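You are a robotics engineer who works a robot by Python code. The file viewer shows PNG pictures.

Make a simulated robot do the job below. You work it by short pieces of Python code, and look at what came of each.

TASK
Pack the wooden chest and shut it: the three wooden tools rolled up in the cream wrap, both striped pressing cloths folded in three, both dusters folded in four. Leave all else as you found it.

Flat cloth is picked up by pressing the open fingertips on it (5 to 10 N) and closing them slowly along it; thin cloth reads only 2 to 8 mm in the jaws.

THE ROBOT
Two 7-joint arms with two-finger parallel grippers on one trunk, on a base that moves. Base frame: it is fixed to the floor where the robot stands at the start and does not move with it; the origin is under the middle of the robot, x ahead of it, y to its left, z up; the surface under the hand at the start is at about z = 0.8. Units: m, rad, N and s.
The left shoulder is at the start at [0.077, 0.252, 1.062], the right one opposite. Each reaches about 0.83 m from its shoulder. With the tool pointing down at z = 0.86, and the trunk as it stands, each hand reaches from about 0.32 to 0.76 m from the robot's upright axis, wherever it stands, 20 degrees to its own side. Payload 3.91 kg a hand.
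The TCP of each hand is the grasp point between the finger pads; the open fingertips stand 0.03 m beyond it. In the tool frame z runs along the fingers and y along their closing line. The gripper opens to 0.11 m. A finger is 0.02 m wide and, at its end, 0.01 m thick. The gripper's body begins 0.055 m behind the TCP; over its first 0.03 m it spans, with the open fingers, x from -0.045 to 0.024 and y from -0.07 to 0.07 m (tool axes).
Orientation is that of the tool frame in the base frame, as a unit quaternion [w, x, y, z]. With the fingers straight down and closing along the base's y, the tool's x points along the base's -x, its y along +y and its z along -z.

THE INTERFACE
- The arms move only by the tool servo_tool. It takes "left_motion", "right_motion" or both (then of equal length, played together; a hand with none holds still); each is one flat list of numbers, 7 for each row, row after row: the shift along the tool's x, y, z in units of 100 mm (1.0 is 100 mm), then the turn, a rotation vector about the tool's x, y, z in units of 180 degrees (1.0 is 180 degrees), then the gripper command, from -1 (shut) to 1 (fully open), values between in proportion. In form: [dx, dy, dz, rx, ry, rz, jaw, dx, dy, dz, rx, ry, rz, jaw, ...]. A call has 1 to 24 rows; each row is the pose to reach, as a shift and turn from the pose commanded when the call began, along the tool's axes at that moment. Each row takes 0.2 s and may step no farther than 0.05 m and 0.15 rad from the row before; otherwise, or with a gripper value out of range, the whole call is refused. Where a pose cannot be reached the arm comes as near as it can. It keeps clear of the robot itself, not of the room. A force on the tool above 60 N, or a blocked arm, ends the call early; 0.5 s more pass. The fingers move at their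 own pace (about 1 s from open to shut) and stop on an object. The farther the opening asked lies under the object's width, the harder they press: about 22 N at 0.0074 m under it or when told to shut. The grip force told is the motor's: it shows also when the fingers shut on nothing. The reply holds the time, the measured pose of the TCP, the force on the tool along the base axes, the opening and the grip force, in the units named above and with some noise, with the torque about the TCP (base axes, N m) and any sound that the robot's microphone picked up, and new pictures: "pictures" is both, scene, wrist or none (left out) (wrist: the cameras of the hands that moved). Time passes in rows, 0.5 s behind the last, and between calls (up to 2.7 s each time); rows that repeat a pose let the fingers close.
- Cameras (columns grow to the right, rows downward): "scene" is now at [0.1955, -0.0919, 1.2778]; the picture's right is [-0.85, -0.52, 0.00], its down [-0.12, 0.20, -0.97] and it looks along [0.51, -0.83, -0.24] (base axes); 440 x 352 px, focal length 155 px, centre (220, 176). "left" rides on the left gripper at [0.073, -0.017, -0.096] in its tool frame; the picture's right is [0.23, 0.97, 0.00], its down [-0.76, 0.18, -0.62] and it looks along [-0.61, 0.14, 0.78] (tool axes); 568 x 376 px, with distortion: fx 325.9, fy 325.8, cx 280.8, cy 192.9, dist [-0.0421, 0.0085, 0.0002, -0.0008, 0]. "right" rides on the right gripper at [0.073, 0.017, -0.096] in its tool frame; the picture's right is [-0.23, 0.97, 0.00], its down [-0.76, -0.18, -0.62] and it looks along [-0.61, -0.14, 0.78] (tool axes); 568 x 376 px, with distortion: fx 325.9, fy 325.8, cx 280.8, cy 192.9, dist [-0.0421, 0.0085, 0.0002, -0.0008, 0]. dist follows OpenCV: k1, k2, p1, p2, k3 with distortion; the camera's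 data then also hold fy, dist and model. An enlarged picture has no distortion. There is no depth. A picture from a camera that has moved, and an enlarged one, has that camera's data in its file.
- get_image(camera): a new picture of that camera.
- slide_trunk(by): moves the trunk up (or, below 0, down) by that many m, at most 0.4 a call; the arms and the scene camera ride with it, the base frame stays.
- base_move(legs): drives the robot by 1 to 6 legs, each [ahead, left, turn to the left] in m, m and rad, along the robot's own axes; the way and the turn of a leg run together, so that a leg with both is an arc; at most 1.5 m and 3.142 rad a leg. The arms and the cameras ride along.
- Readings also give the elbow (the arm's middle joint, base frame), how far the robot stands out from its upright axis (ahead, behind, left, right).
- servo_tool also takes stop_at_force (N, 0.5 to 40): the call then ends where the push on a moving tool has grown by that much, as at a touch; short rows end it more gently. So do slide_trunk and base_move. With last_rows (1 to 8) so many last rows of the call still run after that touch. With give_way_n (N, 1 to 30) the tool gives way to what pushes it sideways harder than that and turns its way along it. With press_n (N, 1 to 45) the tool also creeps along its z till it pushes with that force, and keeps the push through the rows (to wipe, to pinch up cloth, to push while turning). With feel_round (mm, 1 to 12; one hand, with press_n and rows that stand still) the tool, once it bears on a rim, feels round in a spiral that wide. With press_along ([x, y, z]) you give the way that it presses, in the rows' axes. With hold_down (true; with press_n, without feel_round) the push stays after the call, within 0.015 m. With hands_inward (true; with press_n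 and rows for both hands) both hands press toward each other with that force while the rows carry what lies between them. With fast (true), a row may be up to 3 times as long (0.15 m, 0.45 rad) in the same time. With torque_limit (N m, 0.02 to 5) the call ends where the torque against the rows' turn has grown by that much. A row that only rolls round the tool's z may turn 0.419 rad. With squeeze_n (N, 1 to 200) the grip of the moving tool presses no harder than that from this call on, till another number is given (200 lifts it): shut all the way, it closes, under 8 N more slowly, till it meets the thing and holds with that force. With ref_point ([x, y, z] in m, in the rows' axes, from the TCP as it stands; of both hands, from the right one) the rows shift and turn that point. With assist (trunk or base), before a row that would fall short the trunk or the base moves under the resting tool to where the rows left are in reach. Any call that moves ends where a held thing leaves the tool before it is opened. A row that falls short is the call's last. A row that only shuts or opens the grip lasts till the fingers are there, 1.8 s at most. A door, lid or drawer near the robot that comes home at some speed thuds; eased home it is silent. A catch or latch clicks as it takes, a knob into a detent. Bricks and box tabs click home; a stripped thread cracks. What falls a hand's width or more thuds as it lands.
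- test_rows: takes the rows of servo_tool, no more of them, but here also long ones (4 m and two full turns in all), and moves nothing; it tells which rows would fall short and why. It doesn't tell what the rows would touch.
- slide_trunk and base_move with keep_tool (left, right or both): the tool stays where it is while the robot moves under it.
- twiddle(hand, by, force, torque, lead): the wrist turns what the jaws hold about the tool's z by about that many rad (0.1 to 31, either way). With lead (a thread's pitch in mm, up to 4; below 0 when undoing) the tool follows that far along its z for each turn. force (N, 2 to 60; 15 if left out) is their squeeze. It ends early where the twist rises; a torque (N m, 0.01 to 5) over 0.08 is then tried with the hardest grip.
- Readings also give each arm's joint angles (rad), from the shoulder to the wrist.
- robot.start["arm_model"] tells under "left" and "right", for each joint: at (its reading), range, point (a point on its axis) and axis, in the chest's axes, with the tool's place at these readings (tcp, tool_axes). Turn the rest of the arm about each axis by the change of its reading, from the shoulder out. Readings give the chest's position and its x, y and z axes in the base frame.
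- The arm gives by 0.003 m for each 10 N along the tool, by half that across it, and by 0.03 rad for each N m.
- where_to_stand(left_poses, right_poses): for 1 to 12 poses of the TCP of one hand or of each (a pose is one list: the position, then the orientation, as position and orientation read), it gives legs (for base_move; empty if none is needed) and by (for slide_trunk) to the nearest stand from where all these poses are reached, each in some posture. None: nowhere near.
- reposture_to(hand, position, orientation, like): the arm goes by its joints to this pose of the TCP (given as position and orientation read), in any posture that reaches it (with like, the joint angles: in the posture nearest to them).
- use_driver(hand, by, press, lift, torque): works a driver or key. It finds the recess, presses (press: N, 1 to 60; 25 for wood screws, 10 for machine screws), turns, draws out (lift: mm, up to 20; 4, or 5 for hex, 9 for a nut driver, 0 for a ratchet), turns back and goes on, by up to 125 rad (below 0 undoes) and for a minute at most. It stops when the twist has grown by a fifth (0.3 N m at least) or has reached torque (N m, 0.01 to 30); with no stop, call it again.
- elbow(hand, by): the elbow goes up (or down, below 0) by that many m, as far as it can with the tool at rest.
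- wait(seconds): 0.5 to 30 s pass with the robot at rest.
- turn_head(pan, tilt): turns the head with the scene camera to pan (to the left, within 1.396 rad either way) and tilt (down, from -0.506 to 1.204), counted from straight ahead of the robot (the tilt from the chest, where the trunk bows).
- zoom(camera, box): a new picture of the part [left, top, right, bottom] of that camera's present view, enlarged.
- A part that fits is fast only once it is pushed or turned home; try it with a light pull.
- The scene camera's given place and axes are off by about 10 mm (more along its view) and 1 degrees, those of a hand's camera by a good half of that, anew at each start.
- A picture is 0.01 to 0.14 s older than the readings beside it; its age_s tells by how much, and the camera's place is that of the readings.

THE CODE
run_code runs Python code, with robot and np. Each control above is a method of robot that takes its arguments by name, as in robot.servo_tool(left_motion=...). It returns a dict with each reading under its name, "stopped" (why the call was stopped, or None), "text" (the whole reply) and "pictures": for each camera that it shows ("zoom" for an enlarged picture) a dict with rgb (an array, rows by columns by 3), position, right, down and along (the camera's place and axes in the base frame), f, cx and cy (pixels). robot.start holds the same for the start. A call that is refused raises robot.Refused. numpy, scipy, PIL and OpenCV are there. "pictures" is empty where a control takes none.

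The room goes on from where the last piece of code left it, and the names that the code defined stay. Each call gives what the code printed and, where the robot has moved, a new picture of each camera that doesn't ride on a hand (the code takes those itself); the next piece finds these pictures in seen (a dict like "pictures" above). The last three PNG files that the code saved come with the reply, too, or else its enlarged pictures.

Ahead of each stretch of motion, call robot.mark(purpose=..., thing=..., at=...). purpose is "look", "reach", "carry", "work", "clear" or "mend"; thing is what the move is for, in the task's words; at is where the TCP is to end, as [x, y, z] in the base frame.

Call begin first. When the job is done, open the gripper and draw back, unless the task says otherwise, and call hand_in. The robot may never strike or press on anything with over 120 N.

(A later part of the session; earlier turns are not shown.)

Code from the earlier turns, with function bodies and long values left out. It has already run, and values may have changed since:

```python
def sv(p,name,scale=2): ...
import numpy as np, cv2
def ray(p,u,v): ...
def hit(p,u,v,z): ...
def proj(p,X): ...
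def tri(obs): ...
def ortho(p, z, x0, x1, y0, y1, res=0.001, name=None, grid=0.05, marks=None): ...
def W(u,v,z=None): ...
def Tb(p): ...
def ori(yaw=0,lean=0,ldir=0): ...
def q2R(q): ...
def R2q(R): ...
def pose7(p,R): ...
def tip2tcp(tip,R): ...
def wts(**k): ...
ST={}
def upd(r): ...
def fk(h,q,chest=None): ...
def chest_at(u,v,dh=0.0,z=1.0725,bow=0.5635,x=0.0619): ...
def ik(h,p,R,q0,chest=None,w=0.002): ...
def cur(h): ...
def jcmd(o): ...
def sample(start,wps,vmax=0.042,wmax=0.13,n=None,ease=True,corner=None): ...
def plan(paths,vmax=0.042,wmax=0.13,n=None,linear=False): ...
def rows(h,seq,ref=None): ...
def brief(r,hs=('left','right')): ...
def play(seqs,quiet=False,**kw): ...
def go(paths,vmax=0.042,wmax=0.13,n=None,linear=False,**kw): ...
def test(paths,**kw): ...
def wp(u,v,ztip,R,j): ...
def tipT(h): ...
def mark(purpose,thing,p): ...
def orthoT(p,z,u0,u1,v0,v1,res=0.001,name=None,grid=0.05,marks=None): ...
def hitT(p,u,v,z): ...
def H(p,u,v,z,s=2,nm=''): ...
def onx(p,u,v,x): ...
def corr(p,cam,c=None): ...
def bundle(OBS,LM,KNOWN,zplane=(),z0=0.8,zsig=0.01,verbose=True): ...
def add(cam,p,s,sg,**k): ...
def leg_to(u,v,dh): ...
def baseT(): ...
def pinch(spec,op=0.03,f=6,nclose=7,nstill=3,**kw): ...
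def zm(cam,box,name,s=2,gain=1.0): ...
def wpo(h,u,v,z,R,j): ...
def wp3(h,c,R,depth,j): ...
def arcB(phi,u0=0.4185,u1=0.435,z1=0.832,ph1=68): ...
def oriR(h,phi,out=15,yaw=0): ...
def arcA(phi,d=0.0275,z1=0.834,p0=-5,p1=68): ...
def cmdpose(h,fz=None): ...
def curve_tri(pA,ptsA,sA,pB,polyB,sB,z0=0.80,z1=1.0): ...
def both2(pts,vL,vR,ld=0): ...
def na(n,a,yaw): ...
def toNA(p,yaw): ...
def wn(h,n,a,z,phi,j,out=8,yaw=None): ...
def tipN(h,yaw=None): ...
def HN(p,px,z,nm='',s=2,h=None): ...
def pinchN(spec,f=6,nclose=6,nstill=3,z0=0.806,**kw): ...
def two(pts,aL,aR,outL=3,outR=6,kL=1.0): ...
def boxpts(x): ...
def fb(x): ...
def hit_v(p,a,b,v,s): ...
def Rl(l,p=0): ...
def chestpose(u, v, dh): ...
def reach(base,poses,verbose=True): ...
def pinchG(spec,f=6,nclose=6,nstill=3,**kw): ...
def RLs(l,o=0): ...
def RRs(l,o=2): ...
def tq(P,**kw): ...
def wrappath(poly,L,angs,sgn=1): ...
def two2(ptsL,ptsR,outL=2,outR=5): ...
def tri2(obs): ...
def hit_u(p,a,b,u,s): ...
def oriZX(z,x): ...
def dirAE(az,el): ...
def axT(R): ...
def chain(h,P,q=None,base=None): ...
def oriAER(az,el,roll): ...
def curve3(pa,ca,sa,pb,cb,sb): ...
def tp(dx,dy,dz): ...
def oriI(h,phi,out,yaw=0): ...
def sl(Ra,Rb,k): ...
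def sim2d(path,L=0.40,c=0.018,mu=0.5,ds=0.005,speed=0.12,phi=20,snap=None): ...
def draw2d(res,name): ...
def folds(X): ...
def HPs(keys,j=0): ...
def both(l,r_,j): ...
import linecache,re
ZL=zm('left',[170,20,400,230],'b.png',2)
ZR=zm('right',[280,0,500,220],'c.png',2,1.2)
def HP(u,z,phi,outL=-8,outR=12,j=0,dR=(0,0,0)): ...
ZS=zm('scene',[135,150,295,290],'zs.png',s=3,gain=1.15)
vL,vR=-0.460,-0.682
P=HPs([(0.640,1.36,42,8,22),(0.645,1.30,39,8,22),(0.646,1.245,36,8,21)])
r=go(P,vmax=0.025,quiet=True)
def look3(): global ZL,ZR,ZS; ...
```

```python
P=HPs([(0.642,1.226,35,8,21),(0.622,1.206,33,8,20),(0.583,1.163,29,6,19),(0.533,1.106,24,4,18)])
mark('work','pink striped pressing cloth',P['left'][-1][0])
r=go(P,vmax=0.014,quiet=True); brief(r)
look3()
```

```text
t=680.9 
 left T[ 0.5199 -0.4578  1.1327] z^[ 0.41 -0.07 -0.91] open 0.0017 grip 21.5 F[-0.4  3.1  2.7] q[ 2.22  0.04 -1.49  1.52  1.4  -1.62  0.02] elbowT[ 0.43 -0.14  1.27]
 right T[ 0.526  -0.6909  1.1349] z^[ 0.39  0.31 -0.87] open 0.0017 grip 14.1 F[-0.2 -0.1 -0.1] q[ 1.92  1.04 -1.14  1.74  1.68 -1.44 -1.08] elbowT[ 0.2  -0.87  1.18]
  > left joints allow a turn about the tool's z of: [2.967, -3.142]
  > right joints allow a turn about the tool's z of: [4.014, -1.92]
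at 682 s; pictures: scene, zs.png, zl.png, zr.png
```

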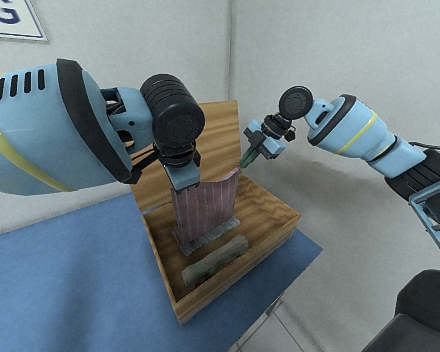

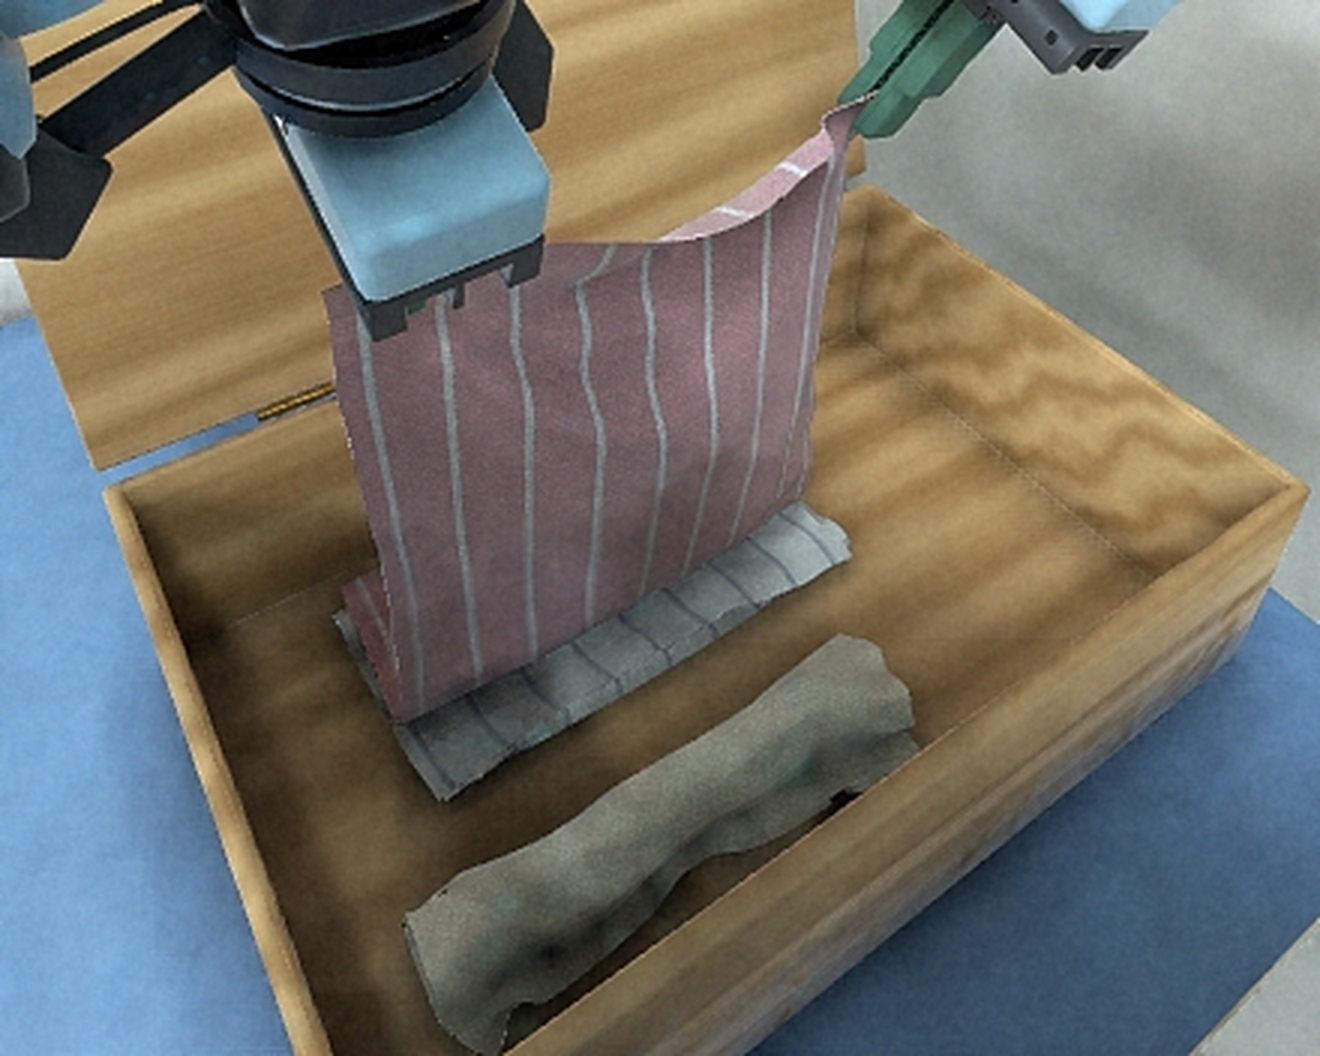

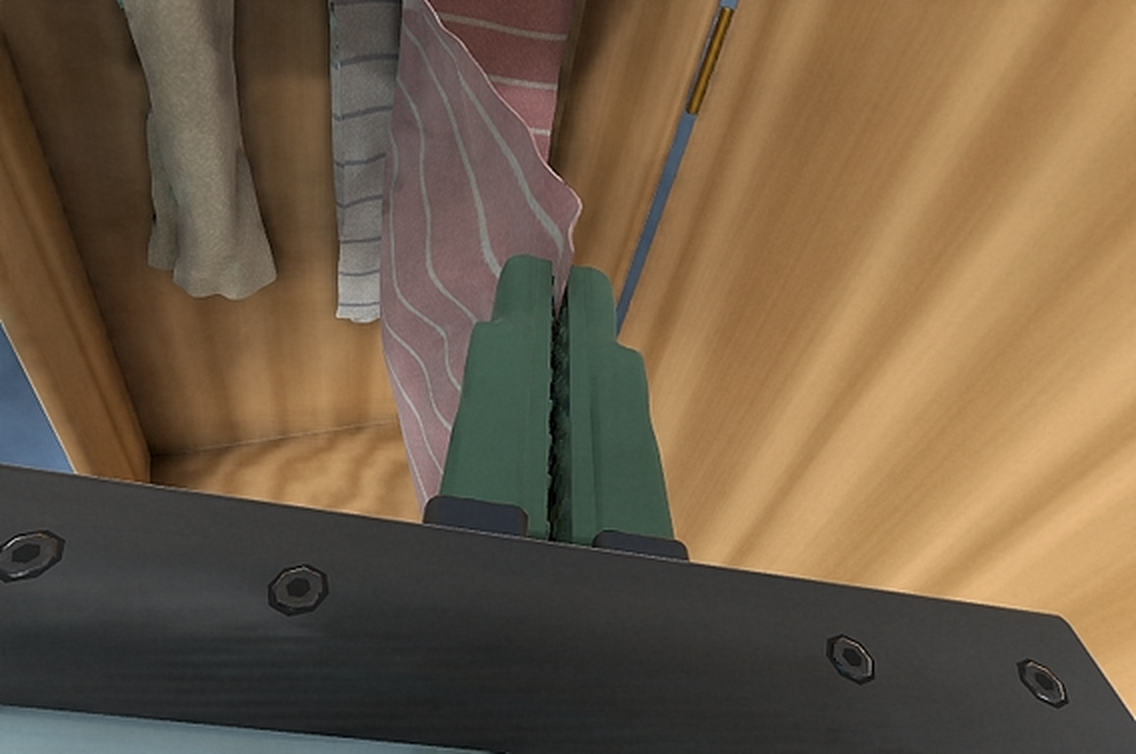

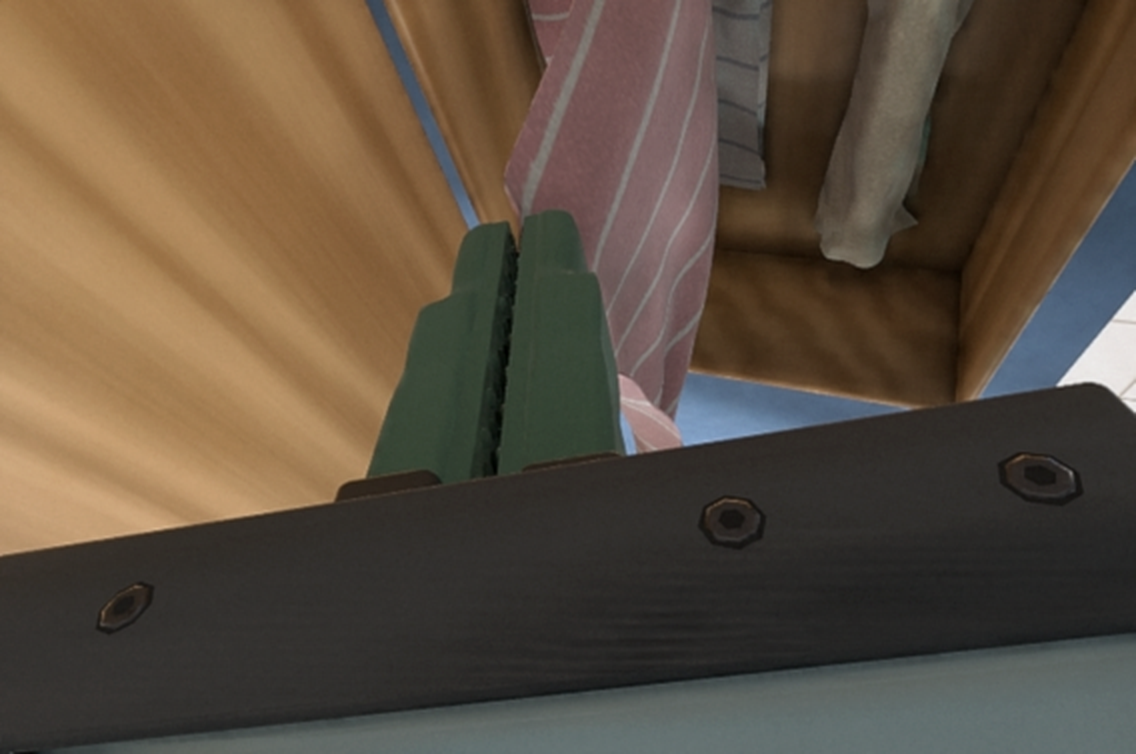

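```python
for nm,px,z in [('end L',(342,588),0.826),('foot L',(397,722),0.834),('foot',(590,630),0.834),('foot',(700,567),0.834),('foot R',(803,500),0.834)]: H(ZS,px[0],px[1],z,3,nm)
for nm,px,z in [('end',(572,0),0.826),('end',(552,140),0.826),('near sil',(402,20),0.84)]: H(ZL,px[0],px[1],z,2,'L '+nm)
for nm,px,z in [('end',(528,5),0.83),('end',(545,65),0.83),('near sil',(712,10),0.845)]: H(ZR,px[0],px[1],z,2,'R '+nm)
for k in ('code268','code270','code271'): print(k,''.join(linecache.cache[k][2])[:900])
```

```text
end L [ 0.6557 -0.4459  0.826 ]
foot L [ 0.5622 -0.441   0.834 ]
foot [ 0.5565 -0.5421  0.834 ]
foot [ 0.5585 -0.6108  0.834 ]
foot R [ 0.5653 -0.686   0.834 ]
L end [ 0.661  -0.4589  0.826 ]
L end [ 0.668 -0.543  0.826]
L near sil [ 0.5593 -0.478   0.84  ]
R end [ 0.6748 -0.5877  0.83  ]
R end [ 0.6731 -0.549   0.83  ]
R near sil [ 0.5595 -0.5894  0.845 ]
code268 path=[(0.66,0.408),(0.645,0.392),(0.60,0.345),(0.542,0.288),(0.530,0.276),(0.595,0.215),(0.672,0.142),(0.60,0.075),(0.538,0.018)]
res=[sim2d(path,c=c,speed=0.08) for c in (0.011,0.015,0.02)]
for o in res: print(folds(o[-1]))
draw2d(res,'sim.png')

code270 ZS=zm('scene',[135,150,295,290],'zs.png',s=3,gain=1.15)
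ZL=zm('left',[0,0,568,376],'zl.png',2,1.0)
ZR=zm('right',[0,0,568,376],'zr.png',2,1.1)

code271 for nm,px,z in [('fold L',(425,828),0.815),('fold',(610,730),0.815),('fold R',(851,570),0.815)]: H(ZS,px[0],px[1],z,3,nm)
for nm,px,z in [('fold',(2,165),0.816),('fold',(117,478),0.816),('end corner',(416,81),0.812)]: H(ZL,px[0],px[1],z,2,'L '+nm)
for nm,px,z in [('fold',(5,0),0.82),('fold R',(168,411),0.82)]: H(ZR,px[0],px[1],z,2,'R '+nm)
at 682 s; pictures: none, as the robot has not moved
```

```python
P=HPs([(0.526,1.097,23,4,18),(0.542,1.081,23,4,17),(0.592,1.035,22,2,15),(0.657,0.971,22,-1,13)])
mark('work','pink striped pressing cloth',P['left'][-1][0])
r=go(P,vmax=0.014,quiet=True); brief(r)
look3()
```

```text
t=684.9 
 left T[ 0.6455 -0.4604  0.999 ] z^[ 0.37  0.02 -0.93] open 0.0017 grip 22.2 F[-0.3  3.4  2.3] q[ 2.   -0.12 -1.65  0.93  1.28 -1.41 -0.34] elbowT[ 0.43 -0.19  1.19]
 right T[ 0.6523 -0.6895  1.0004] z^[ 0.37  0.22 -0.9 ] open 0.0017 grip 13.4 F[-0.4 -0.1 -0.3] q[ 1.78  0.71 -1.27  1.23  1.46 -1.26 -1.27] elbowT[ 0.28 -0.81  1.14]
  > left joints allow a turn about the tool's z of: [2.618, -3.491]
  > right joints allow a turn about the tool's z of: [4.189, -1.571]
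at 685 s; pictures: scene, zs.png, zl.png, zr.png
```

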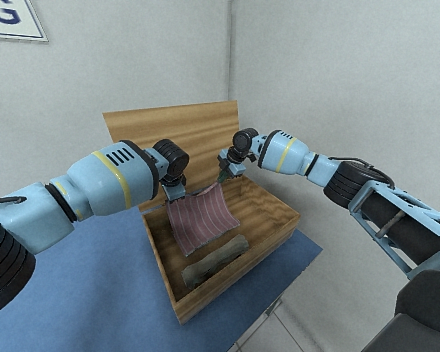

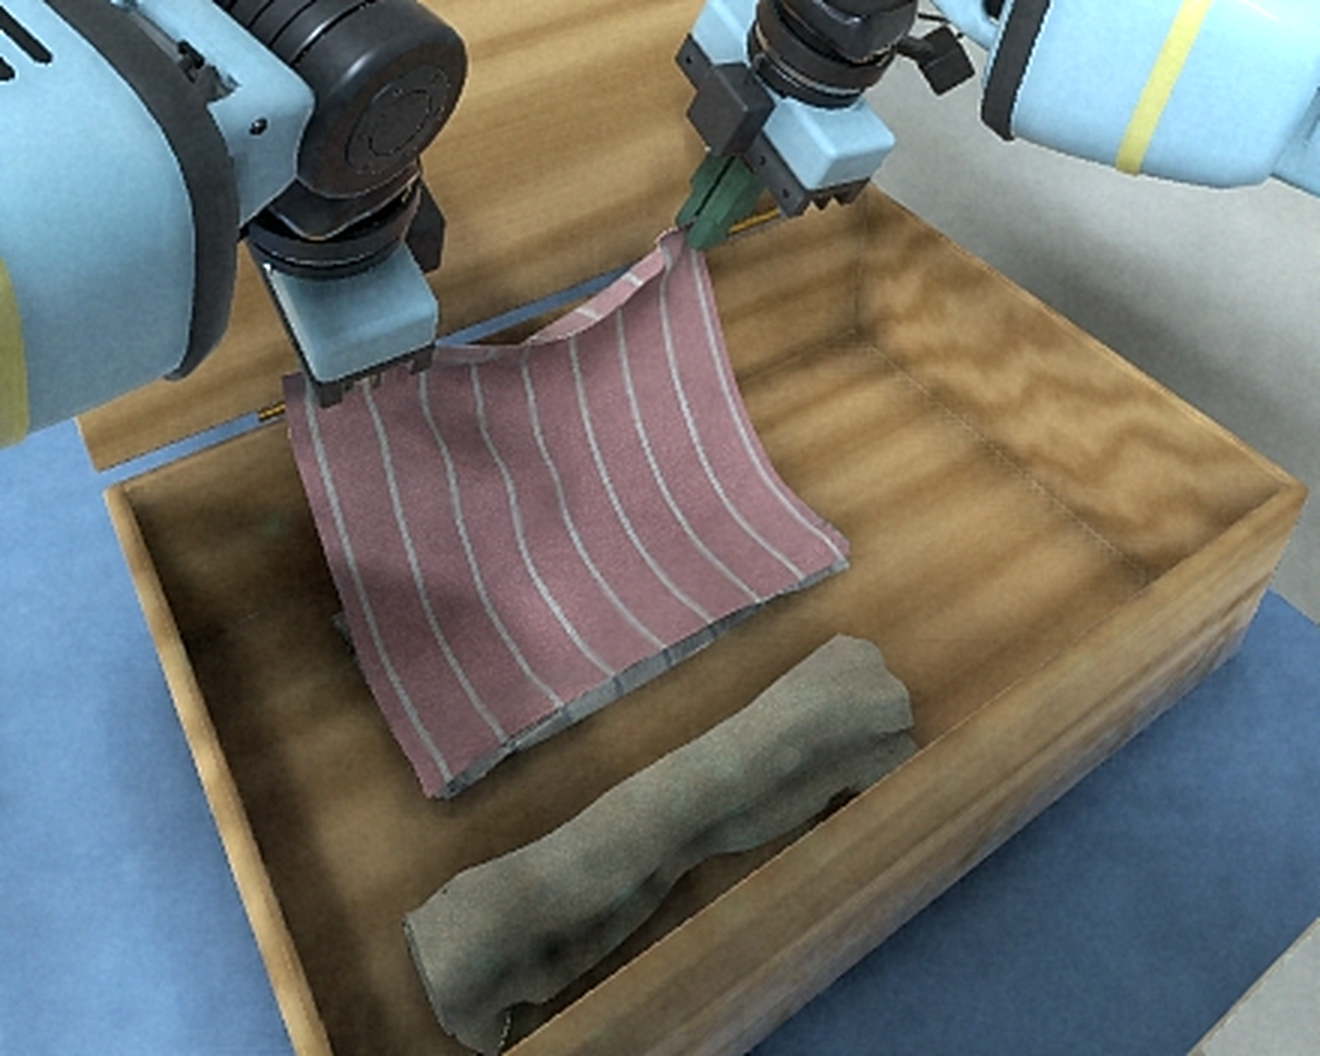

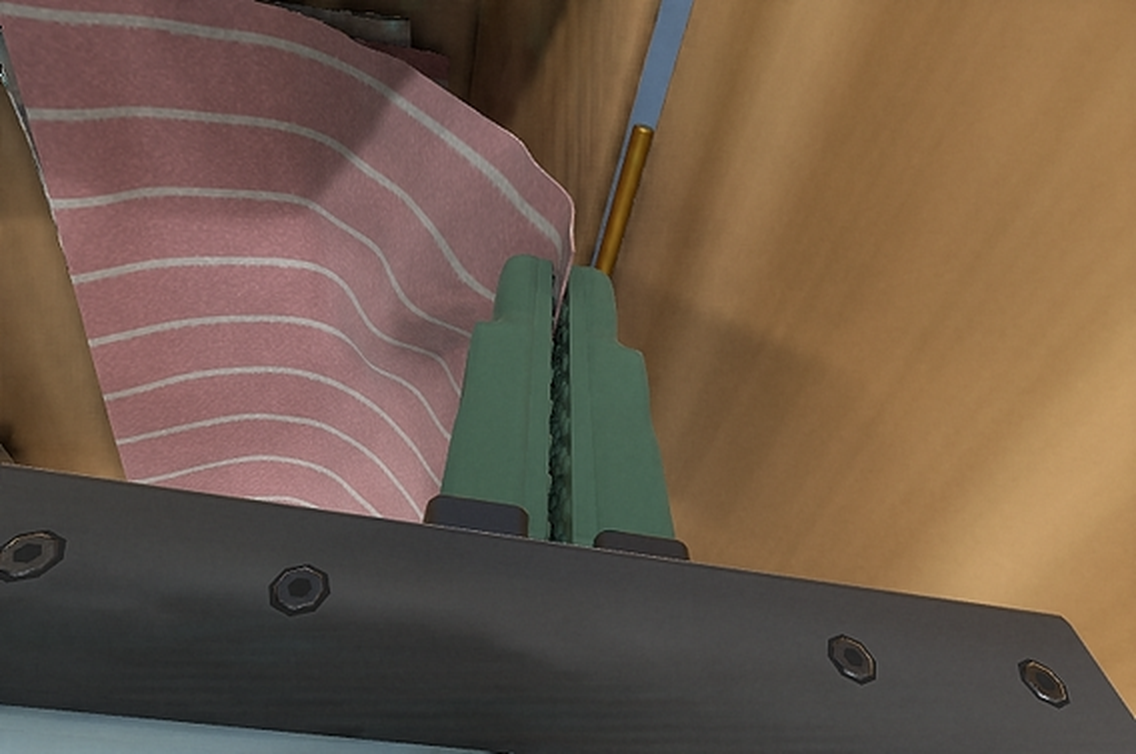

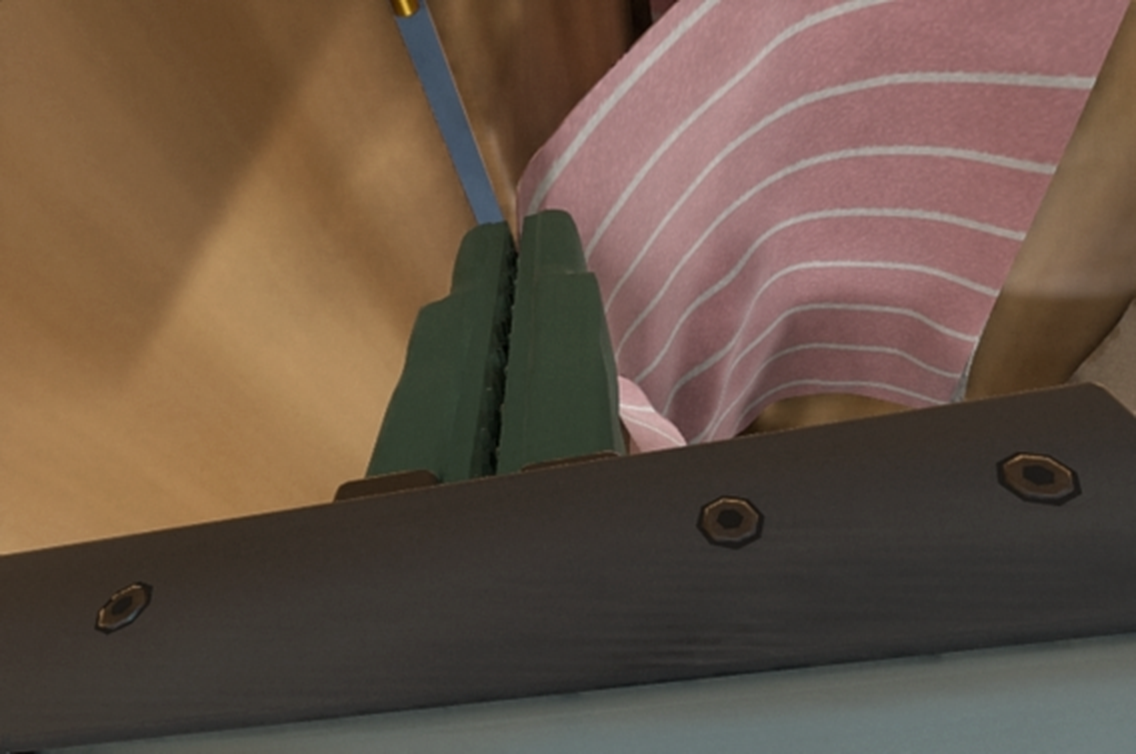

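```python
P=HPs([(0.665,0.961,22,-2,13),(0.652,0.948,22,-3,12),(0.598,0.897,24,-6,11),(0.545,0.852,26,-8,10)])
t=test(P,vmax=0.014)
mark('work','pink striped pressing cloth',P['left'][-1][0])
r=go(P,vmax=0.014,quiet=True); brief(r)
look3()
```

```text
N 13 every row is in reach
t=687.9 
 left T[ 0.5317 -0.4642  0.8782] z^[ 0.43  0.14 -0.89] open 0.0017 grip 22.3 F[-0.3  3.7  2.7] q[ 1.85 -0.14 -1.86  1.3   1.09 -1.46  0.16] elbowT[ 0.43 -0.2   1.14]
 right T[ 0.5369 -0.6865  0.8824] z^[ 0.43  0.18 -0.88] open 0.0017 grip 14.2 F[-0.2  0.2  0. ] q[ 1.5   1.02 -1.35  1.77  1.2  -0.96 -0.98] elbowT[ 0.19 -0.87  1.1 ]
  > left joints allow a turn about the tool's z of: [3.142, -3.491]
  > right joints allow a turn about the tool's z of: [5.236, -2.094]
at 688 s; pictures: scene, zs.png, zl.png, zr.png
```

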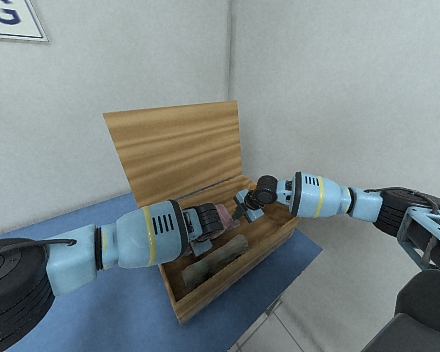

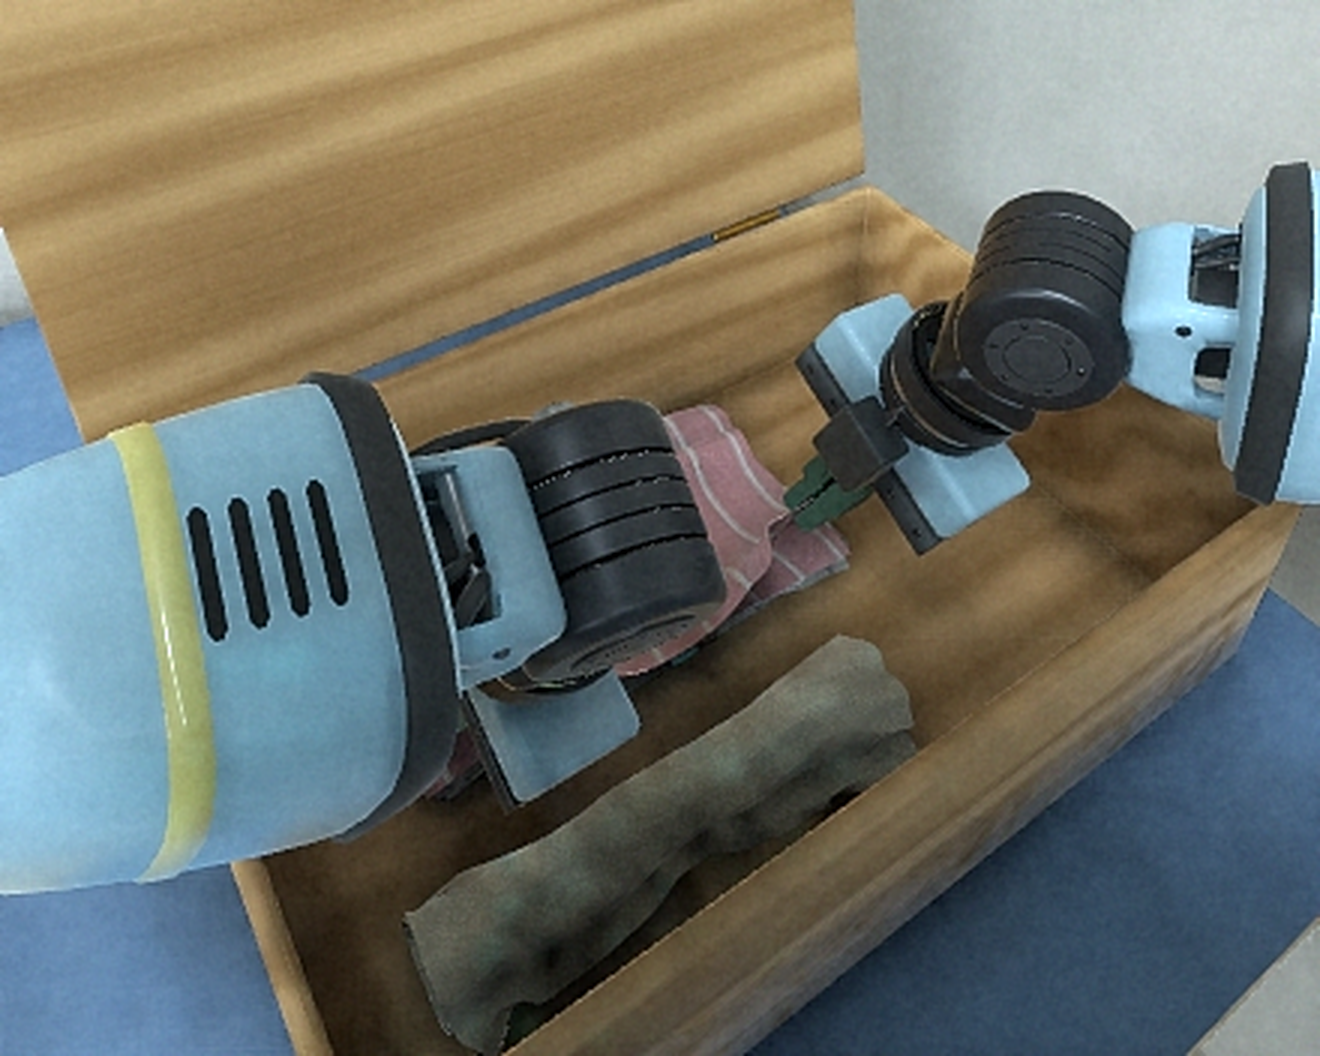

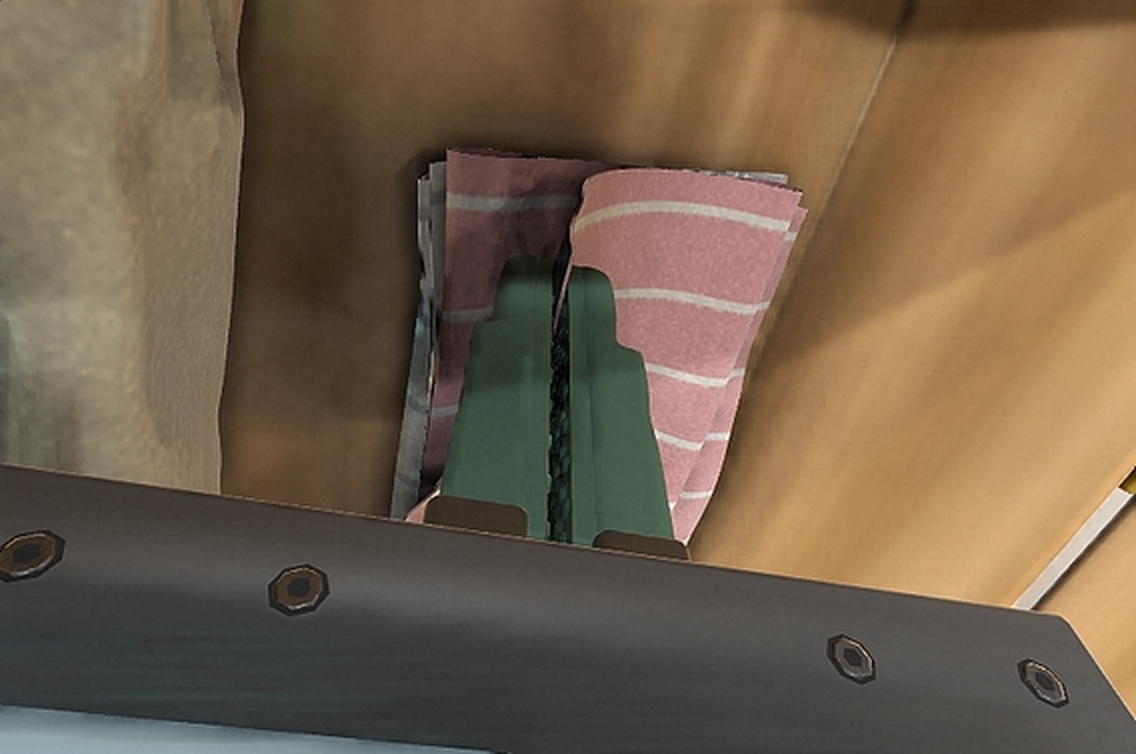

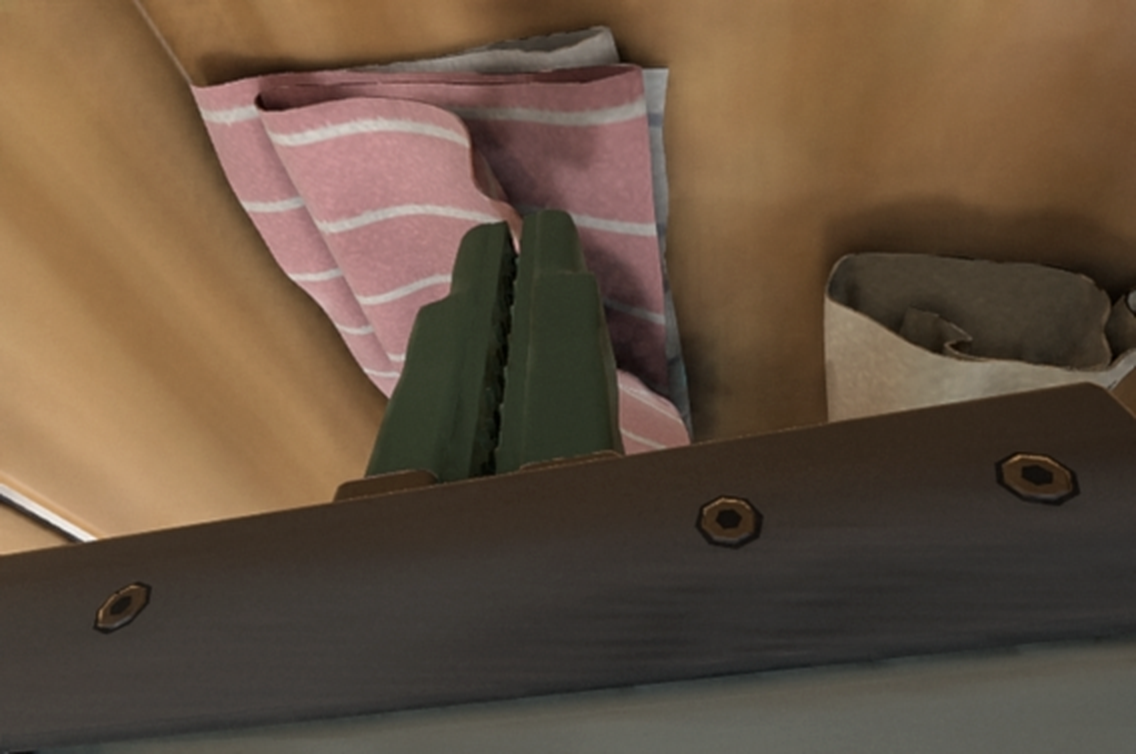

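```python
RLf=oriR('left',30,-8); RRf=oriR('right',30,10)
def both(l,r_,j): return wpo('left',*l,RLf,j), wpo('right',*r_,RRf,j)
S=[both((0.543,vL,0.844),(0.542,vR-0.002,0.844),0),both((0.541,vL,0.837),(0.539,vR-0.004,0.837),0)]
r=play({'left':[s[0] for s in S],'right':[s[1] for s in S]},quiet=True); brief(r)
mark('clear','pink striped pressing cloth',W(0.5,-0.46,0.93))
S=[both((0.539,vL,0.838),(0.537,vR-0.004,0.838),0.008),both((0.536,vL,0.840),(0.534,vR-0.004,0.840),0.016),both((0.525,vL,0.846),(0.523,vR-0.006,0.846),0.018),both((0.511,vL,0.865),(0.509,vR-0.008,0.865),0.02),both((0.505,vL,0.90),(0.503,vR-0.006,0.90),0.02)]
r=play({'left':[s[0] for s in S],'right':[s[1] for s in S]},quiet=True); brief(r)
ZL=zm('left',[0,0,568,376],'zl.png',2,1.0)
ZR=zm('right',[0,0,568,376],'zr.png',2,1.1)
```

```text
t=688.9 
 left T[ 0.5273 -0.4645  0.8624] z^[ 0.49  0.14 -0.86] open 0.0017 grip 22.2 F[0.  3.2 2.6] q[ 1.83 -0.15 -1.91  1.31  1.02 -1.46  0.22] elbowT[ 0.42 -0.2   1.13]
 right T[ 0.5288 -0.6915  0.8647] z^[ 0.49  0.17 -0.85] open 0.0017 grip 13.5 F[ 0.  -0.2  0. ] q[ 1.44  1.06 -1.36  1.81  1.08 -0.87 -0.93] elbowT[ 0.17 -0.87  1.09]
  > left joints allow a turn about the tool's z of: [2.793, -3.491]
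  > right joints allow a turn about the tool's z of: [5.236, -2.269]
t=690.3 
 left T[ 0.4886 -0.4636  0.9262] z^[ 0.5   0.14 -0.86] open 0.0198 grip 0.0 F[-0.3  3.3  2.9] q[ 1.94 -0.13 -1.82  1.52  1.09 -1.6   0.32] elbowT[ 0.43 -0.19  1.17]
 right T[ 0.493  -0.6937  0.9292] z^[ 0.49  0.17 -0.85] open 0.0198 grip 0.0 F[-0.4 -0.3 -0.1] q[ 1.51  1.19 -1.3   2.01  1.16 -0.99 -0.89] elbowT[ 0.14 -0.89  1.12]
  > left joints allow a turn about the tool's z of: [3.316, -3.142]
  > right joints allow a turn about the tool's z of: [4.014, -2.094]
at 690 s; pictures: scene, zl.png, zr.png
```

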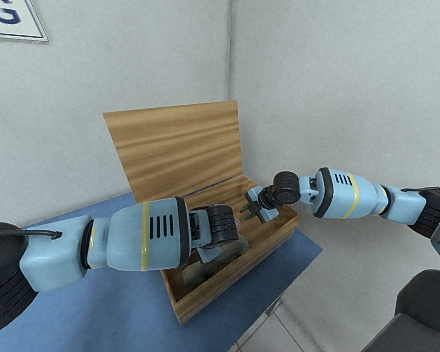

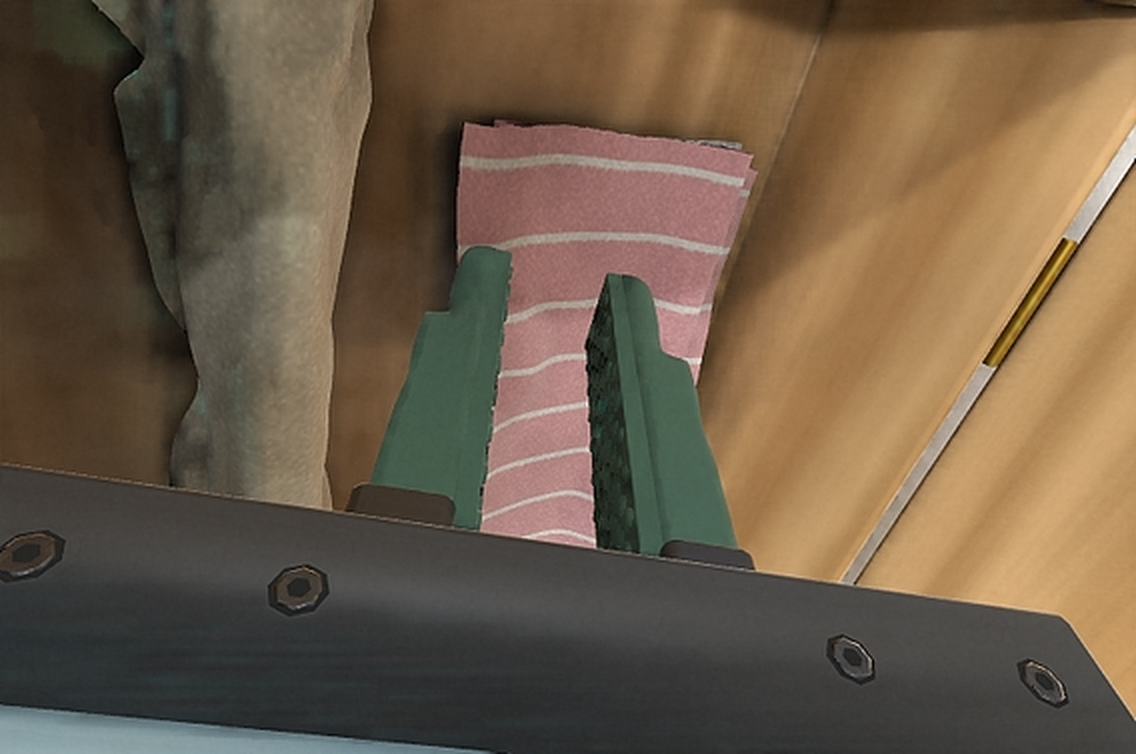

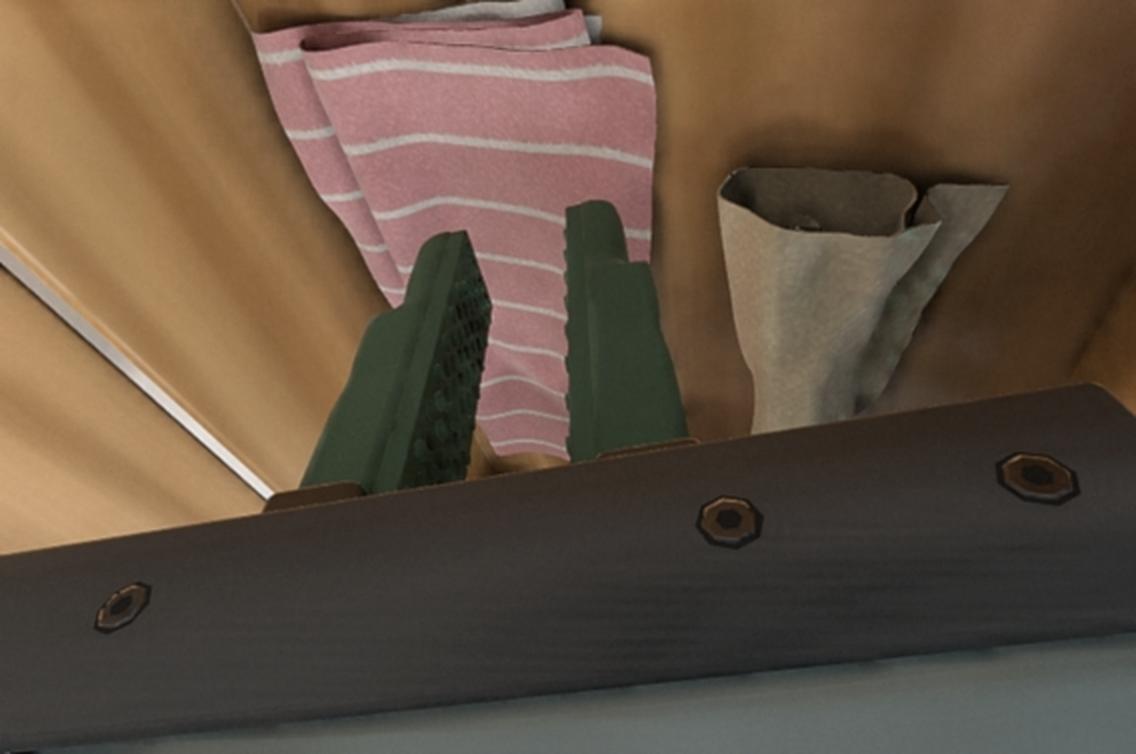

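```python
qR=np.array(ST['right_joint angles']); qL=np.array(ST['left_joint angles'])
print('exit'); 
qR=chain('right',[wp(0.52,-0.66,0.99,oriR('right',28,8),0.02),wp(0.52,-0.58,1.01,ori(45,25,180),0.025),wp(0.52,-0.5,1.01,ori(0,20,180),0.025),wp(0.50,-0.42,1.0,ori(-45,15,180),0.025)],qR)
for vb in (0.36,0.46):
    b=(0.03,vb,0); print('base',b)
    q=chain('right',[wp(0.45,0.30,0.98,ori(-60,10,180),0.025),wp(0.427,0.337,0.80,oriI('right',0,0,0),0.025),wp(0.45,0.32,1.0,oriI('right',0,0,15),0),wp(0.55,vb-0.08,1.19,oriI('right',0,0,40),0)],qR,base=b)
    ql=chain('left',[wp(0.5,vb+0.2,1.05,oriR('left',30,30),0.03),wp(0.53,vb-0.06,1.16,oriAER(-50,0,0),0.03),wp(0.53,vb-0.06,1.06,oriAER(-50,0,0),0.03)],qL,base=b)
print(axT(oriI('right',0,0,0)),axT(oriI('right',0,0,40)),axT(ori(-60,0,0)))
for b in [(0.04,-0.33,-7),(0.04,-0.25,-7)]:
    print('chest',b)
    K=[(0.56,1.25,25),(0.52,1.10,15),(0.665,0.975,20),(0.535,0.86,15)]
    chain('right',[wp(u,-0.57,z,oriI('right',ph,52),0) for u,z,ph in K],q,base=b)
    chain('left',[wp(u,-0.455,z,oriR('left',ph+8,-3),0) for u,z,ph in K],qL,base=b)
```

```text
exit
right [ 1.7   1.1  -1.24  2.03  1.27 -1.26 -0.82] 0.0 elb [ 0.18 -0.88  1.14] wr [ 0.42 -0.69  1.18]
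right [ 1.75  0.81 -1.22  2.06  1.15 -1.6   0.24] 0.0 elb [ 0.26 -0.83  1.14] wr [ 0.43 -0.58  1.21]
right [ 1.71  0.54 -1.16  1.96  1.14 -1.78  1.13] 0.0 elb [ 0.32 -0.76  1.12] wr [ 0.44 -0.5   1.22]
right [ 1.63  0.28 -1.09  1.88  1.09 -1.94  2.01] 0.0 elb [ 0.35 -0.68  1.09] wr [ 0.44 -0.42  1.21]
base (0.03, 0.36, 0)
right [ 1.58  0.34 -1.11  2.06  1.19 -2.01  2.56] 0.0 elb [0.39 0.02 1.07] wr [0.41 0.3  1.2 ]
right [ 1.25  0.27 -1.26  1.81  0.92 -1.79  2.93] 0.0 elb [0.34 0.05 0.97] wr [0.43 0.34 1.02]
right [ 1.67  0.27 -1.11  1.88  1.39 -2.01  2.81] 0.0 elb [0.4  0.04 1.1 ] wr [0.45 0.32 1.22]
right [ 2.24  0.26 -1.26  1.28  1.73 -2.01  1.97] 0.0 elb [0.4  0.05 1.28] wr [0.55 0.28 1.41]
left [ 2.01  1.24 -1.5   2.25  1.53 -0.94 -0.66] 0.0 elb [0.22 0.91 1.19] wr [0.4  0.67 1.22]
left [ 1.15  0.31 -0.77  2.22  0.4  -0.89  0.47] 0.0 elb [0.32 0.69 0.96] wr [0.39 0.47 1.16]
left [ 0.92  0.37 -0.83  2.15  0.27 -0.63  0.41] 0.0 elb [0.26 0.71 0.91] wr [0.39 0.47 1.06]
base (0.03, 0.46, 0)
right [ 1.48  0.63 -0.96  2.21  1.23 -2.01  2.39] 0.0 elb [0.34 0.03 1.06] wr [0.41 0.3  1.2 ]
right [ 1.15  0.53 -1.11  1.99  0.92 -1.8   2.79] 0.0 elb [0.3  0.06 0.97] wr [0.43 0.34 1.02]
right [ 1.62  0.56 -1.03  2.04  1.46 -2.01  2.69] 0.0 elb [0.37 0.05 1.09] wr [0.45 0.32 1.22]
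right [ 2.24  0.26 -1.26  1.28  1.73 -2.01  1.97] 0.0 elb [0.4  0.15 1.28] wr [0.55 0.38 1.41]
left [ 2.01  1.24 -1.5   2.25  1.53 -0.94 -0.66] 0.0 elb [0.22 1.01 1.19] wr [0.4  0.77 1.22]
left [ 1.15  0.31 -0.77  2.22  0.4  -0.89  0.47] 0.0 elb [0.32 0.79 0.96] wr [0.39 0.57 1.16]
left [ 0.92  0.37 -0.83  2.15  0.27 -0.63  0.41] 0.0 elb [0.26 0.81 0.91] wr [0.39 0.57 1.06]
[[ 0.  1.  0.]
 [ 1. -0.  0.]
 [ 0.  0. -1.]] [[-0.64  0.77  0.  ]
 [ 0.77  0.64  0.  ]
 [ 0.    0.   -1.  ]] [[-0.5   0.87  0.  ]
 [ 0.87  0.5   0.  ]
 [ 0.    0.   -1.  ]]
chest (0.04, -0.33, -7)
right [ 1.88  0.8  -0.82  1.52  2.04 -1.44  2.07] 0.0 elb [ 0.28 -0.84  1.18] wr [ 0.5  -0.74  1.37]
right [ 1.57  0.97 -0.88  1.77  2.06 -1.28  2.05] 0.0 elb [ 0.23 -0.87  1.12] wr [ 0.48 -0.74  1.23]
right [ 1.55  0.59 -0.97  1.06  1.95 -1.27  1.54] 0.0 elb [ 0.31 -0.78  1.08] wr [ 0.62 -0.74  1.1 ]
right [ 1.19  0.87 -1.01  1.54  1.97 -1.02  1.59] 0.0 elb [ 0.21 -0.85  1.03] wr [ 0.5  -0.74  0.99]
left [ 2.45 -0.07 -1.39  1.24  1.4  -1.84 -0.19] 0.0 elb [ 0.4  -0.18  1.34] wr [ 0.44 -0.47  1.43]
left [ 2.21 -0.01 -1.47  1.52  1.41 -1.76  0.06] 0.0 elb [ 0.44 -0.16  1.26] wr [ 0.43 -0.47  1.3 ]
left [ 2.01 -0.08 -1.68  1.08  1.18 -1.41 -0.23] 0.0 elb [ 0.44 -0.18  1.19] wr [ 0.56 -0.47  1.17]
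left [ 1.84 -0.03 -1.79  1.48  1.07 -1.45  0.16] 0.0 elb [ 0.44 -0.17  1.13] wr [ 0.45 -0.47  1.06]
chest (0.04, -0.25, -7)
right [ 1.9   0.89 -0.82  1.36  2.12 -1.56  1.9 ] 0.0 elb [ 0.26 -0.78  1.19] wr [ 0.5  -0.74  1.37]
right [ 1.58  1.07 -0.88  1.61  2.18 -1.39  1.85] 0.0 elb [ 0.2  -0.81  1.13] wr [ 0.48 -0.74  1.23]
right [ 1.6   0.63 -0.99  0.84  2.04 -1.4   1.35] 0.0 elb [ 0.31 -0.72  1.09] wr [ 0.62 -0.74  1.1 ]
right [ 1.22  0.95 -1.01  1.39  2.12 -1.14  1.38] 0.0 elb [ 0.2  -0.78  1.05] wr [ 0.5  -0.74  0.99]
left [ 2.48 -0.37 -1.4   0.8   1.36 -1.78 -0.32] 0.0 elb [ 0.36 -0.19  1.33] wr [ 0.44 -0.47  1.43]
left [ 2.22 -0.27 -1.49  1.17  1.39 -1.73 -0.04] 0.0 elb [ 0.41 -0.16  1.26] wr [ 0.43 -0.47  1.3 ]
left [ 1.94 -0.4  -1.57  0.59  1.09 -1.39 -0.41] 0.0036 elb [ 0.4  -0.2   1.17] wr [ 0.56 -0.46  1.17]
left [ 1.75 -0.28 -1.69  1.12  1.01 -1.48  0.03] 0.0 elb [ 0.41 -0.16  1.11] wr [ 0.45 -0.47  1.06]
at 690 s; pictures: none, as the robot has not moved
```

```python
P={'left':[wp(0.51,-0.455,0.97,oriR('left',28,-3),0.02),wp(0.51,-0.36,1.05,sl(oriR('left',28,-3),oriAER(-52,-15,0),0.4),0.03),wp(0.49,-0.20,1.12,oriAER(-52,-15,0),0.05)],
   'right':[wp(0.52,-0.675,0.97,oriR('right',28,8),0.02),wp(0.51,-0.60,1.0,ori(45,22,180),0.025),wp(0.46,-0.50,1.0,ori(-5,14,180),0.026)]}
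t=test(P,wmax=0.14)
chain('left',P['left']); chain('right',P['right'])
if 'every row' in t['text']:
    mark('clear','pink striped pressing cloth',P['right'][-1][0])
    r=go(P,wmax=0.14,quiet=True); brief(r)
    ZS=zm('scene',[150,185,270,285],'zs.png',s=3,gain=1.2)
```

```text
N 15 left hand would fall short: row 14, 15 (row 14: joint 4 at its end (1 is at the shoulder); short by 0.016 m and 0.07 rad; the last pose is in reach with the trunk moved by 0.05 m; with assist the robot looks for a place from which the rows are in reach)
left [ 2.04 -0.03 -1.69  1.62  1.18 -1.61  0.24] 0.0 elb [ 0.44 -0.16  1.2 ] wr [ 0.41 -0.47  1.16]
left [ 1.98  0.55 -1.45  2.19  1.05 -1.39  0.49] 0.0 elb [0.44 0.03 1.19] wr [ 0.4  -0.28  1.22]
left [ 1.82  1.49 -1.43  2.51  0.89 -0.35  0.71] 0.0088 elb [0.22 0.24 1.17] wr [ 0.37 -0.03  1.18]
right [ 1.65  1.13 -1.25  2.01  1.26 -1.21 -0.86] 0.0 elb [ 0.17 -0.88  1.14] wr [ 0.42 -0.71  1.16]
right [ 1.75  0.86 -1.23  2.06  1.2  -1.59  0.2 ] 0.0 elb [ 0.25 -0.84  1.14] wr [ 0.43 -0.6   1.2 ]
right [ 1.72  0.59 -1.19  2.11  1.28 -1.82  1.35] 0.0 elb [ 0.31 -0.78  1.12] wr [ 0.41 -0.5   1.21]
at 690 s; pictures: scene
```

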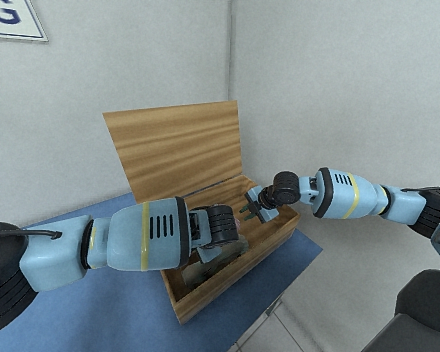

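```python
Rw=oriAER(-50,-22,0)
P['left']=[wp(0.51,-0.455,0.97,oriR('left',28,-3),0.02),wp(0.54,-0.37,1.05,sl(oriR('left',28,-3),Rw,0.4),0.03),wp(0.57,-0.24,1.10,Rw,0.05)]
t=test(P,wmax=0.14)
if 'every row' in t['text']:
    mark('clear','pink striped pressing cloth',P['right'][-1][0])
    r=go(P,wmax=0.14,quiet=True); brief(r)
    ZS=zm('scene',[150,185,270,285],'zs.png',s=3,gain=1.2)
```

```text
N 15 every row is in reach
t=693.9 
 left T[ 0.5543 -0.2191  1.1104] z^[ 0.59 -0.71 -0.38] open 0.0498 grip 0.0 F[ 0.5  0.7 -0.7] q[ 1.68  1.17 -1.24  2.28  0.94 -0.62  0.65] elbowT[0.31 0.19 1.14]
 right T[ 0.4538 -0.5005  1.0291] z^[ 0.24  0.   -0.97] open 0.0247 grip 0.2 F[0.  0.  0.4] q[ 1.79  0.61 -1.26  2.1   1.31 -1.76  1.36] elbowT[ 0.31 -0.78  1.14]
  > left joints allow a turn about the tool's z of: [4.887, -3.491]
  > right joints allow a turn about the tool's z of: [1.745, -4.363]
at 694 s; pictures: scene, zs.png
```

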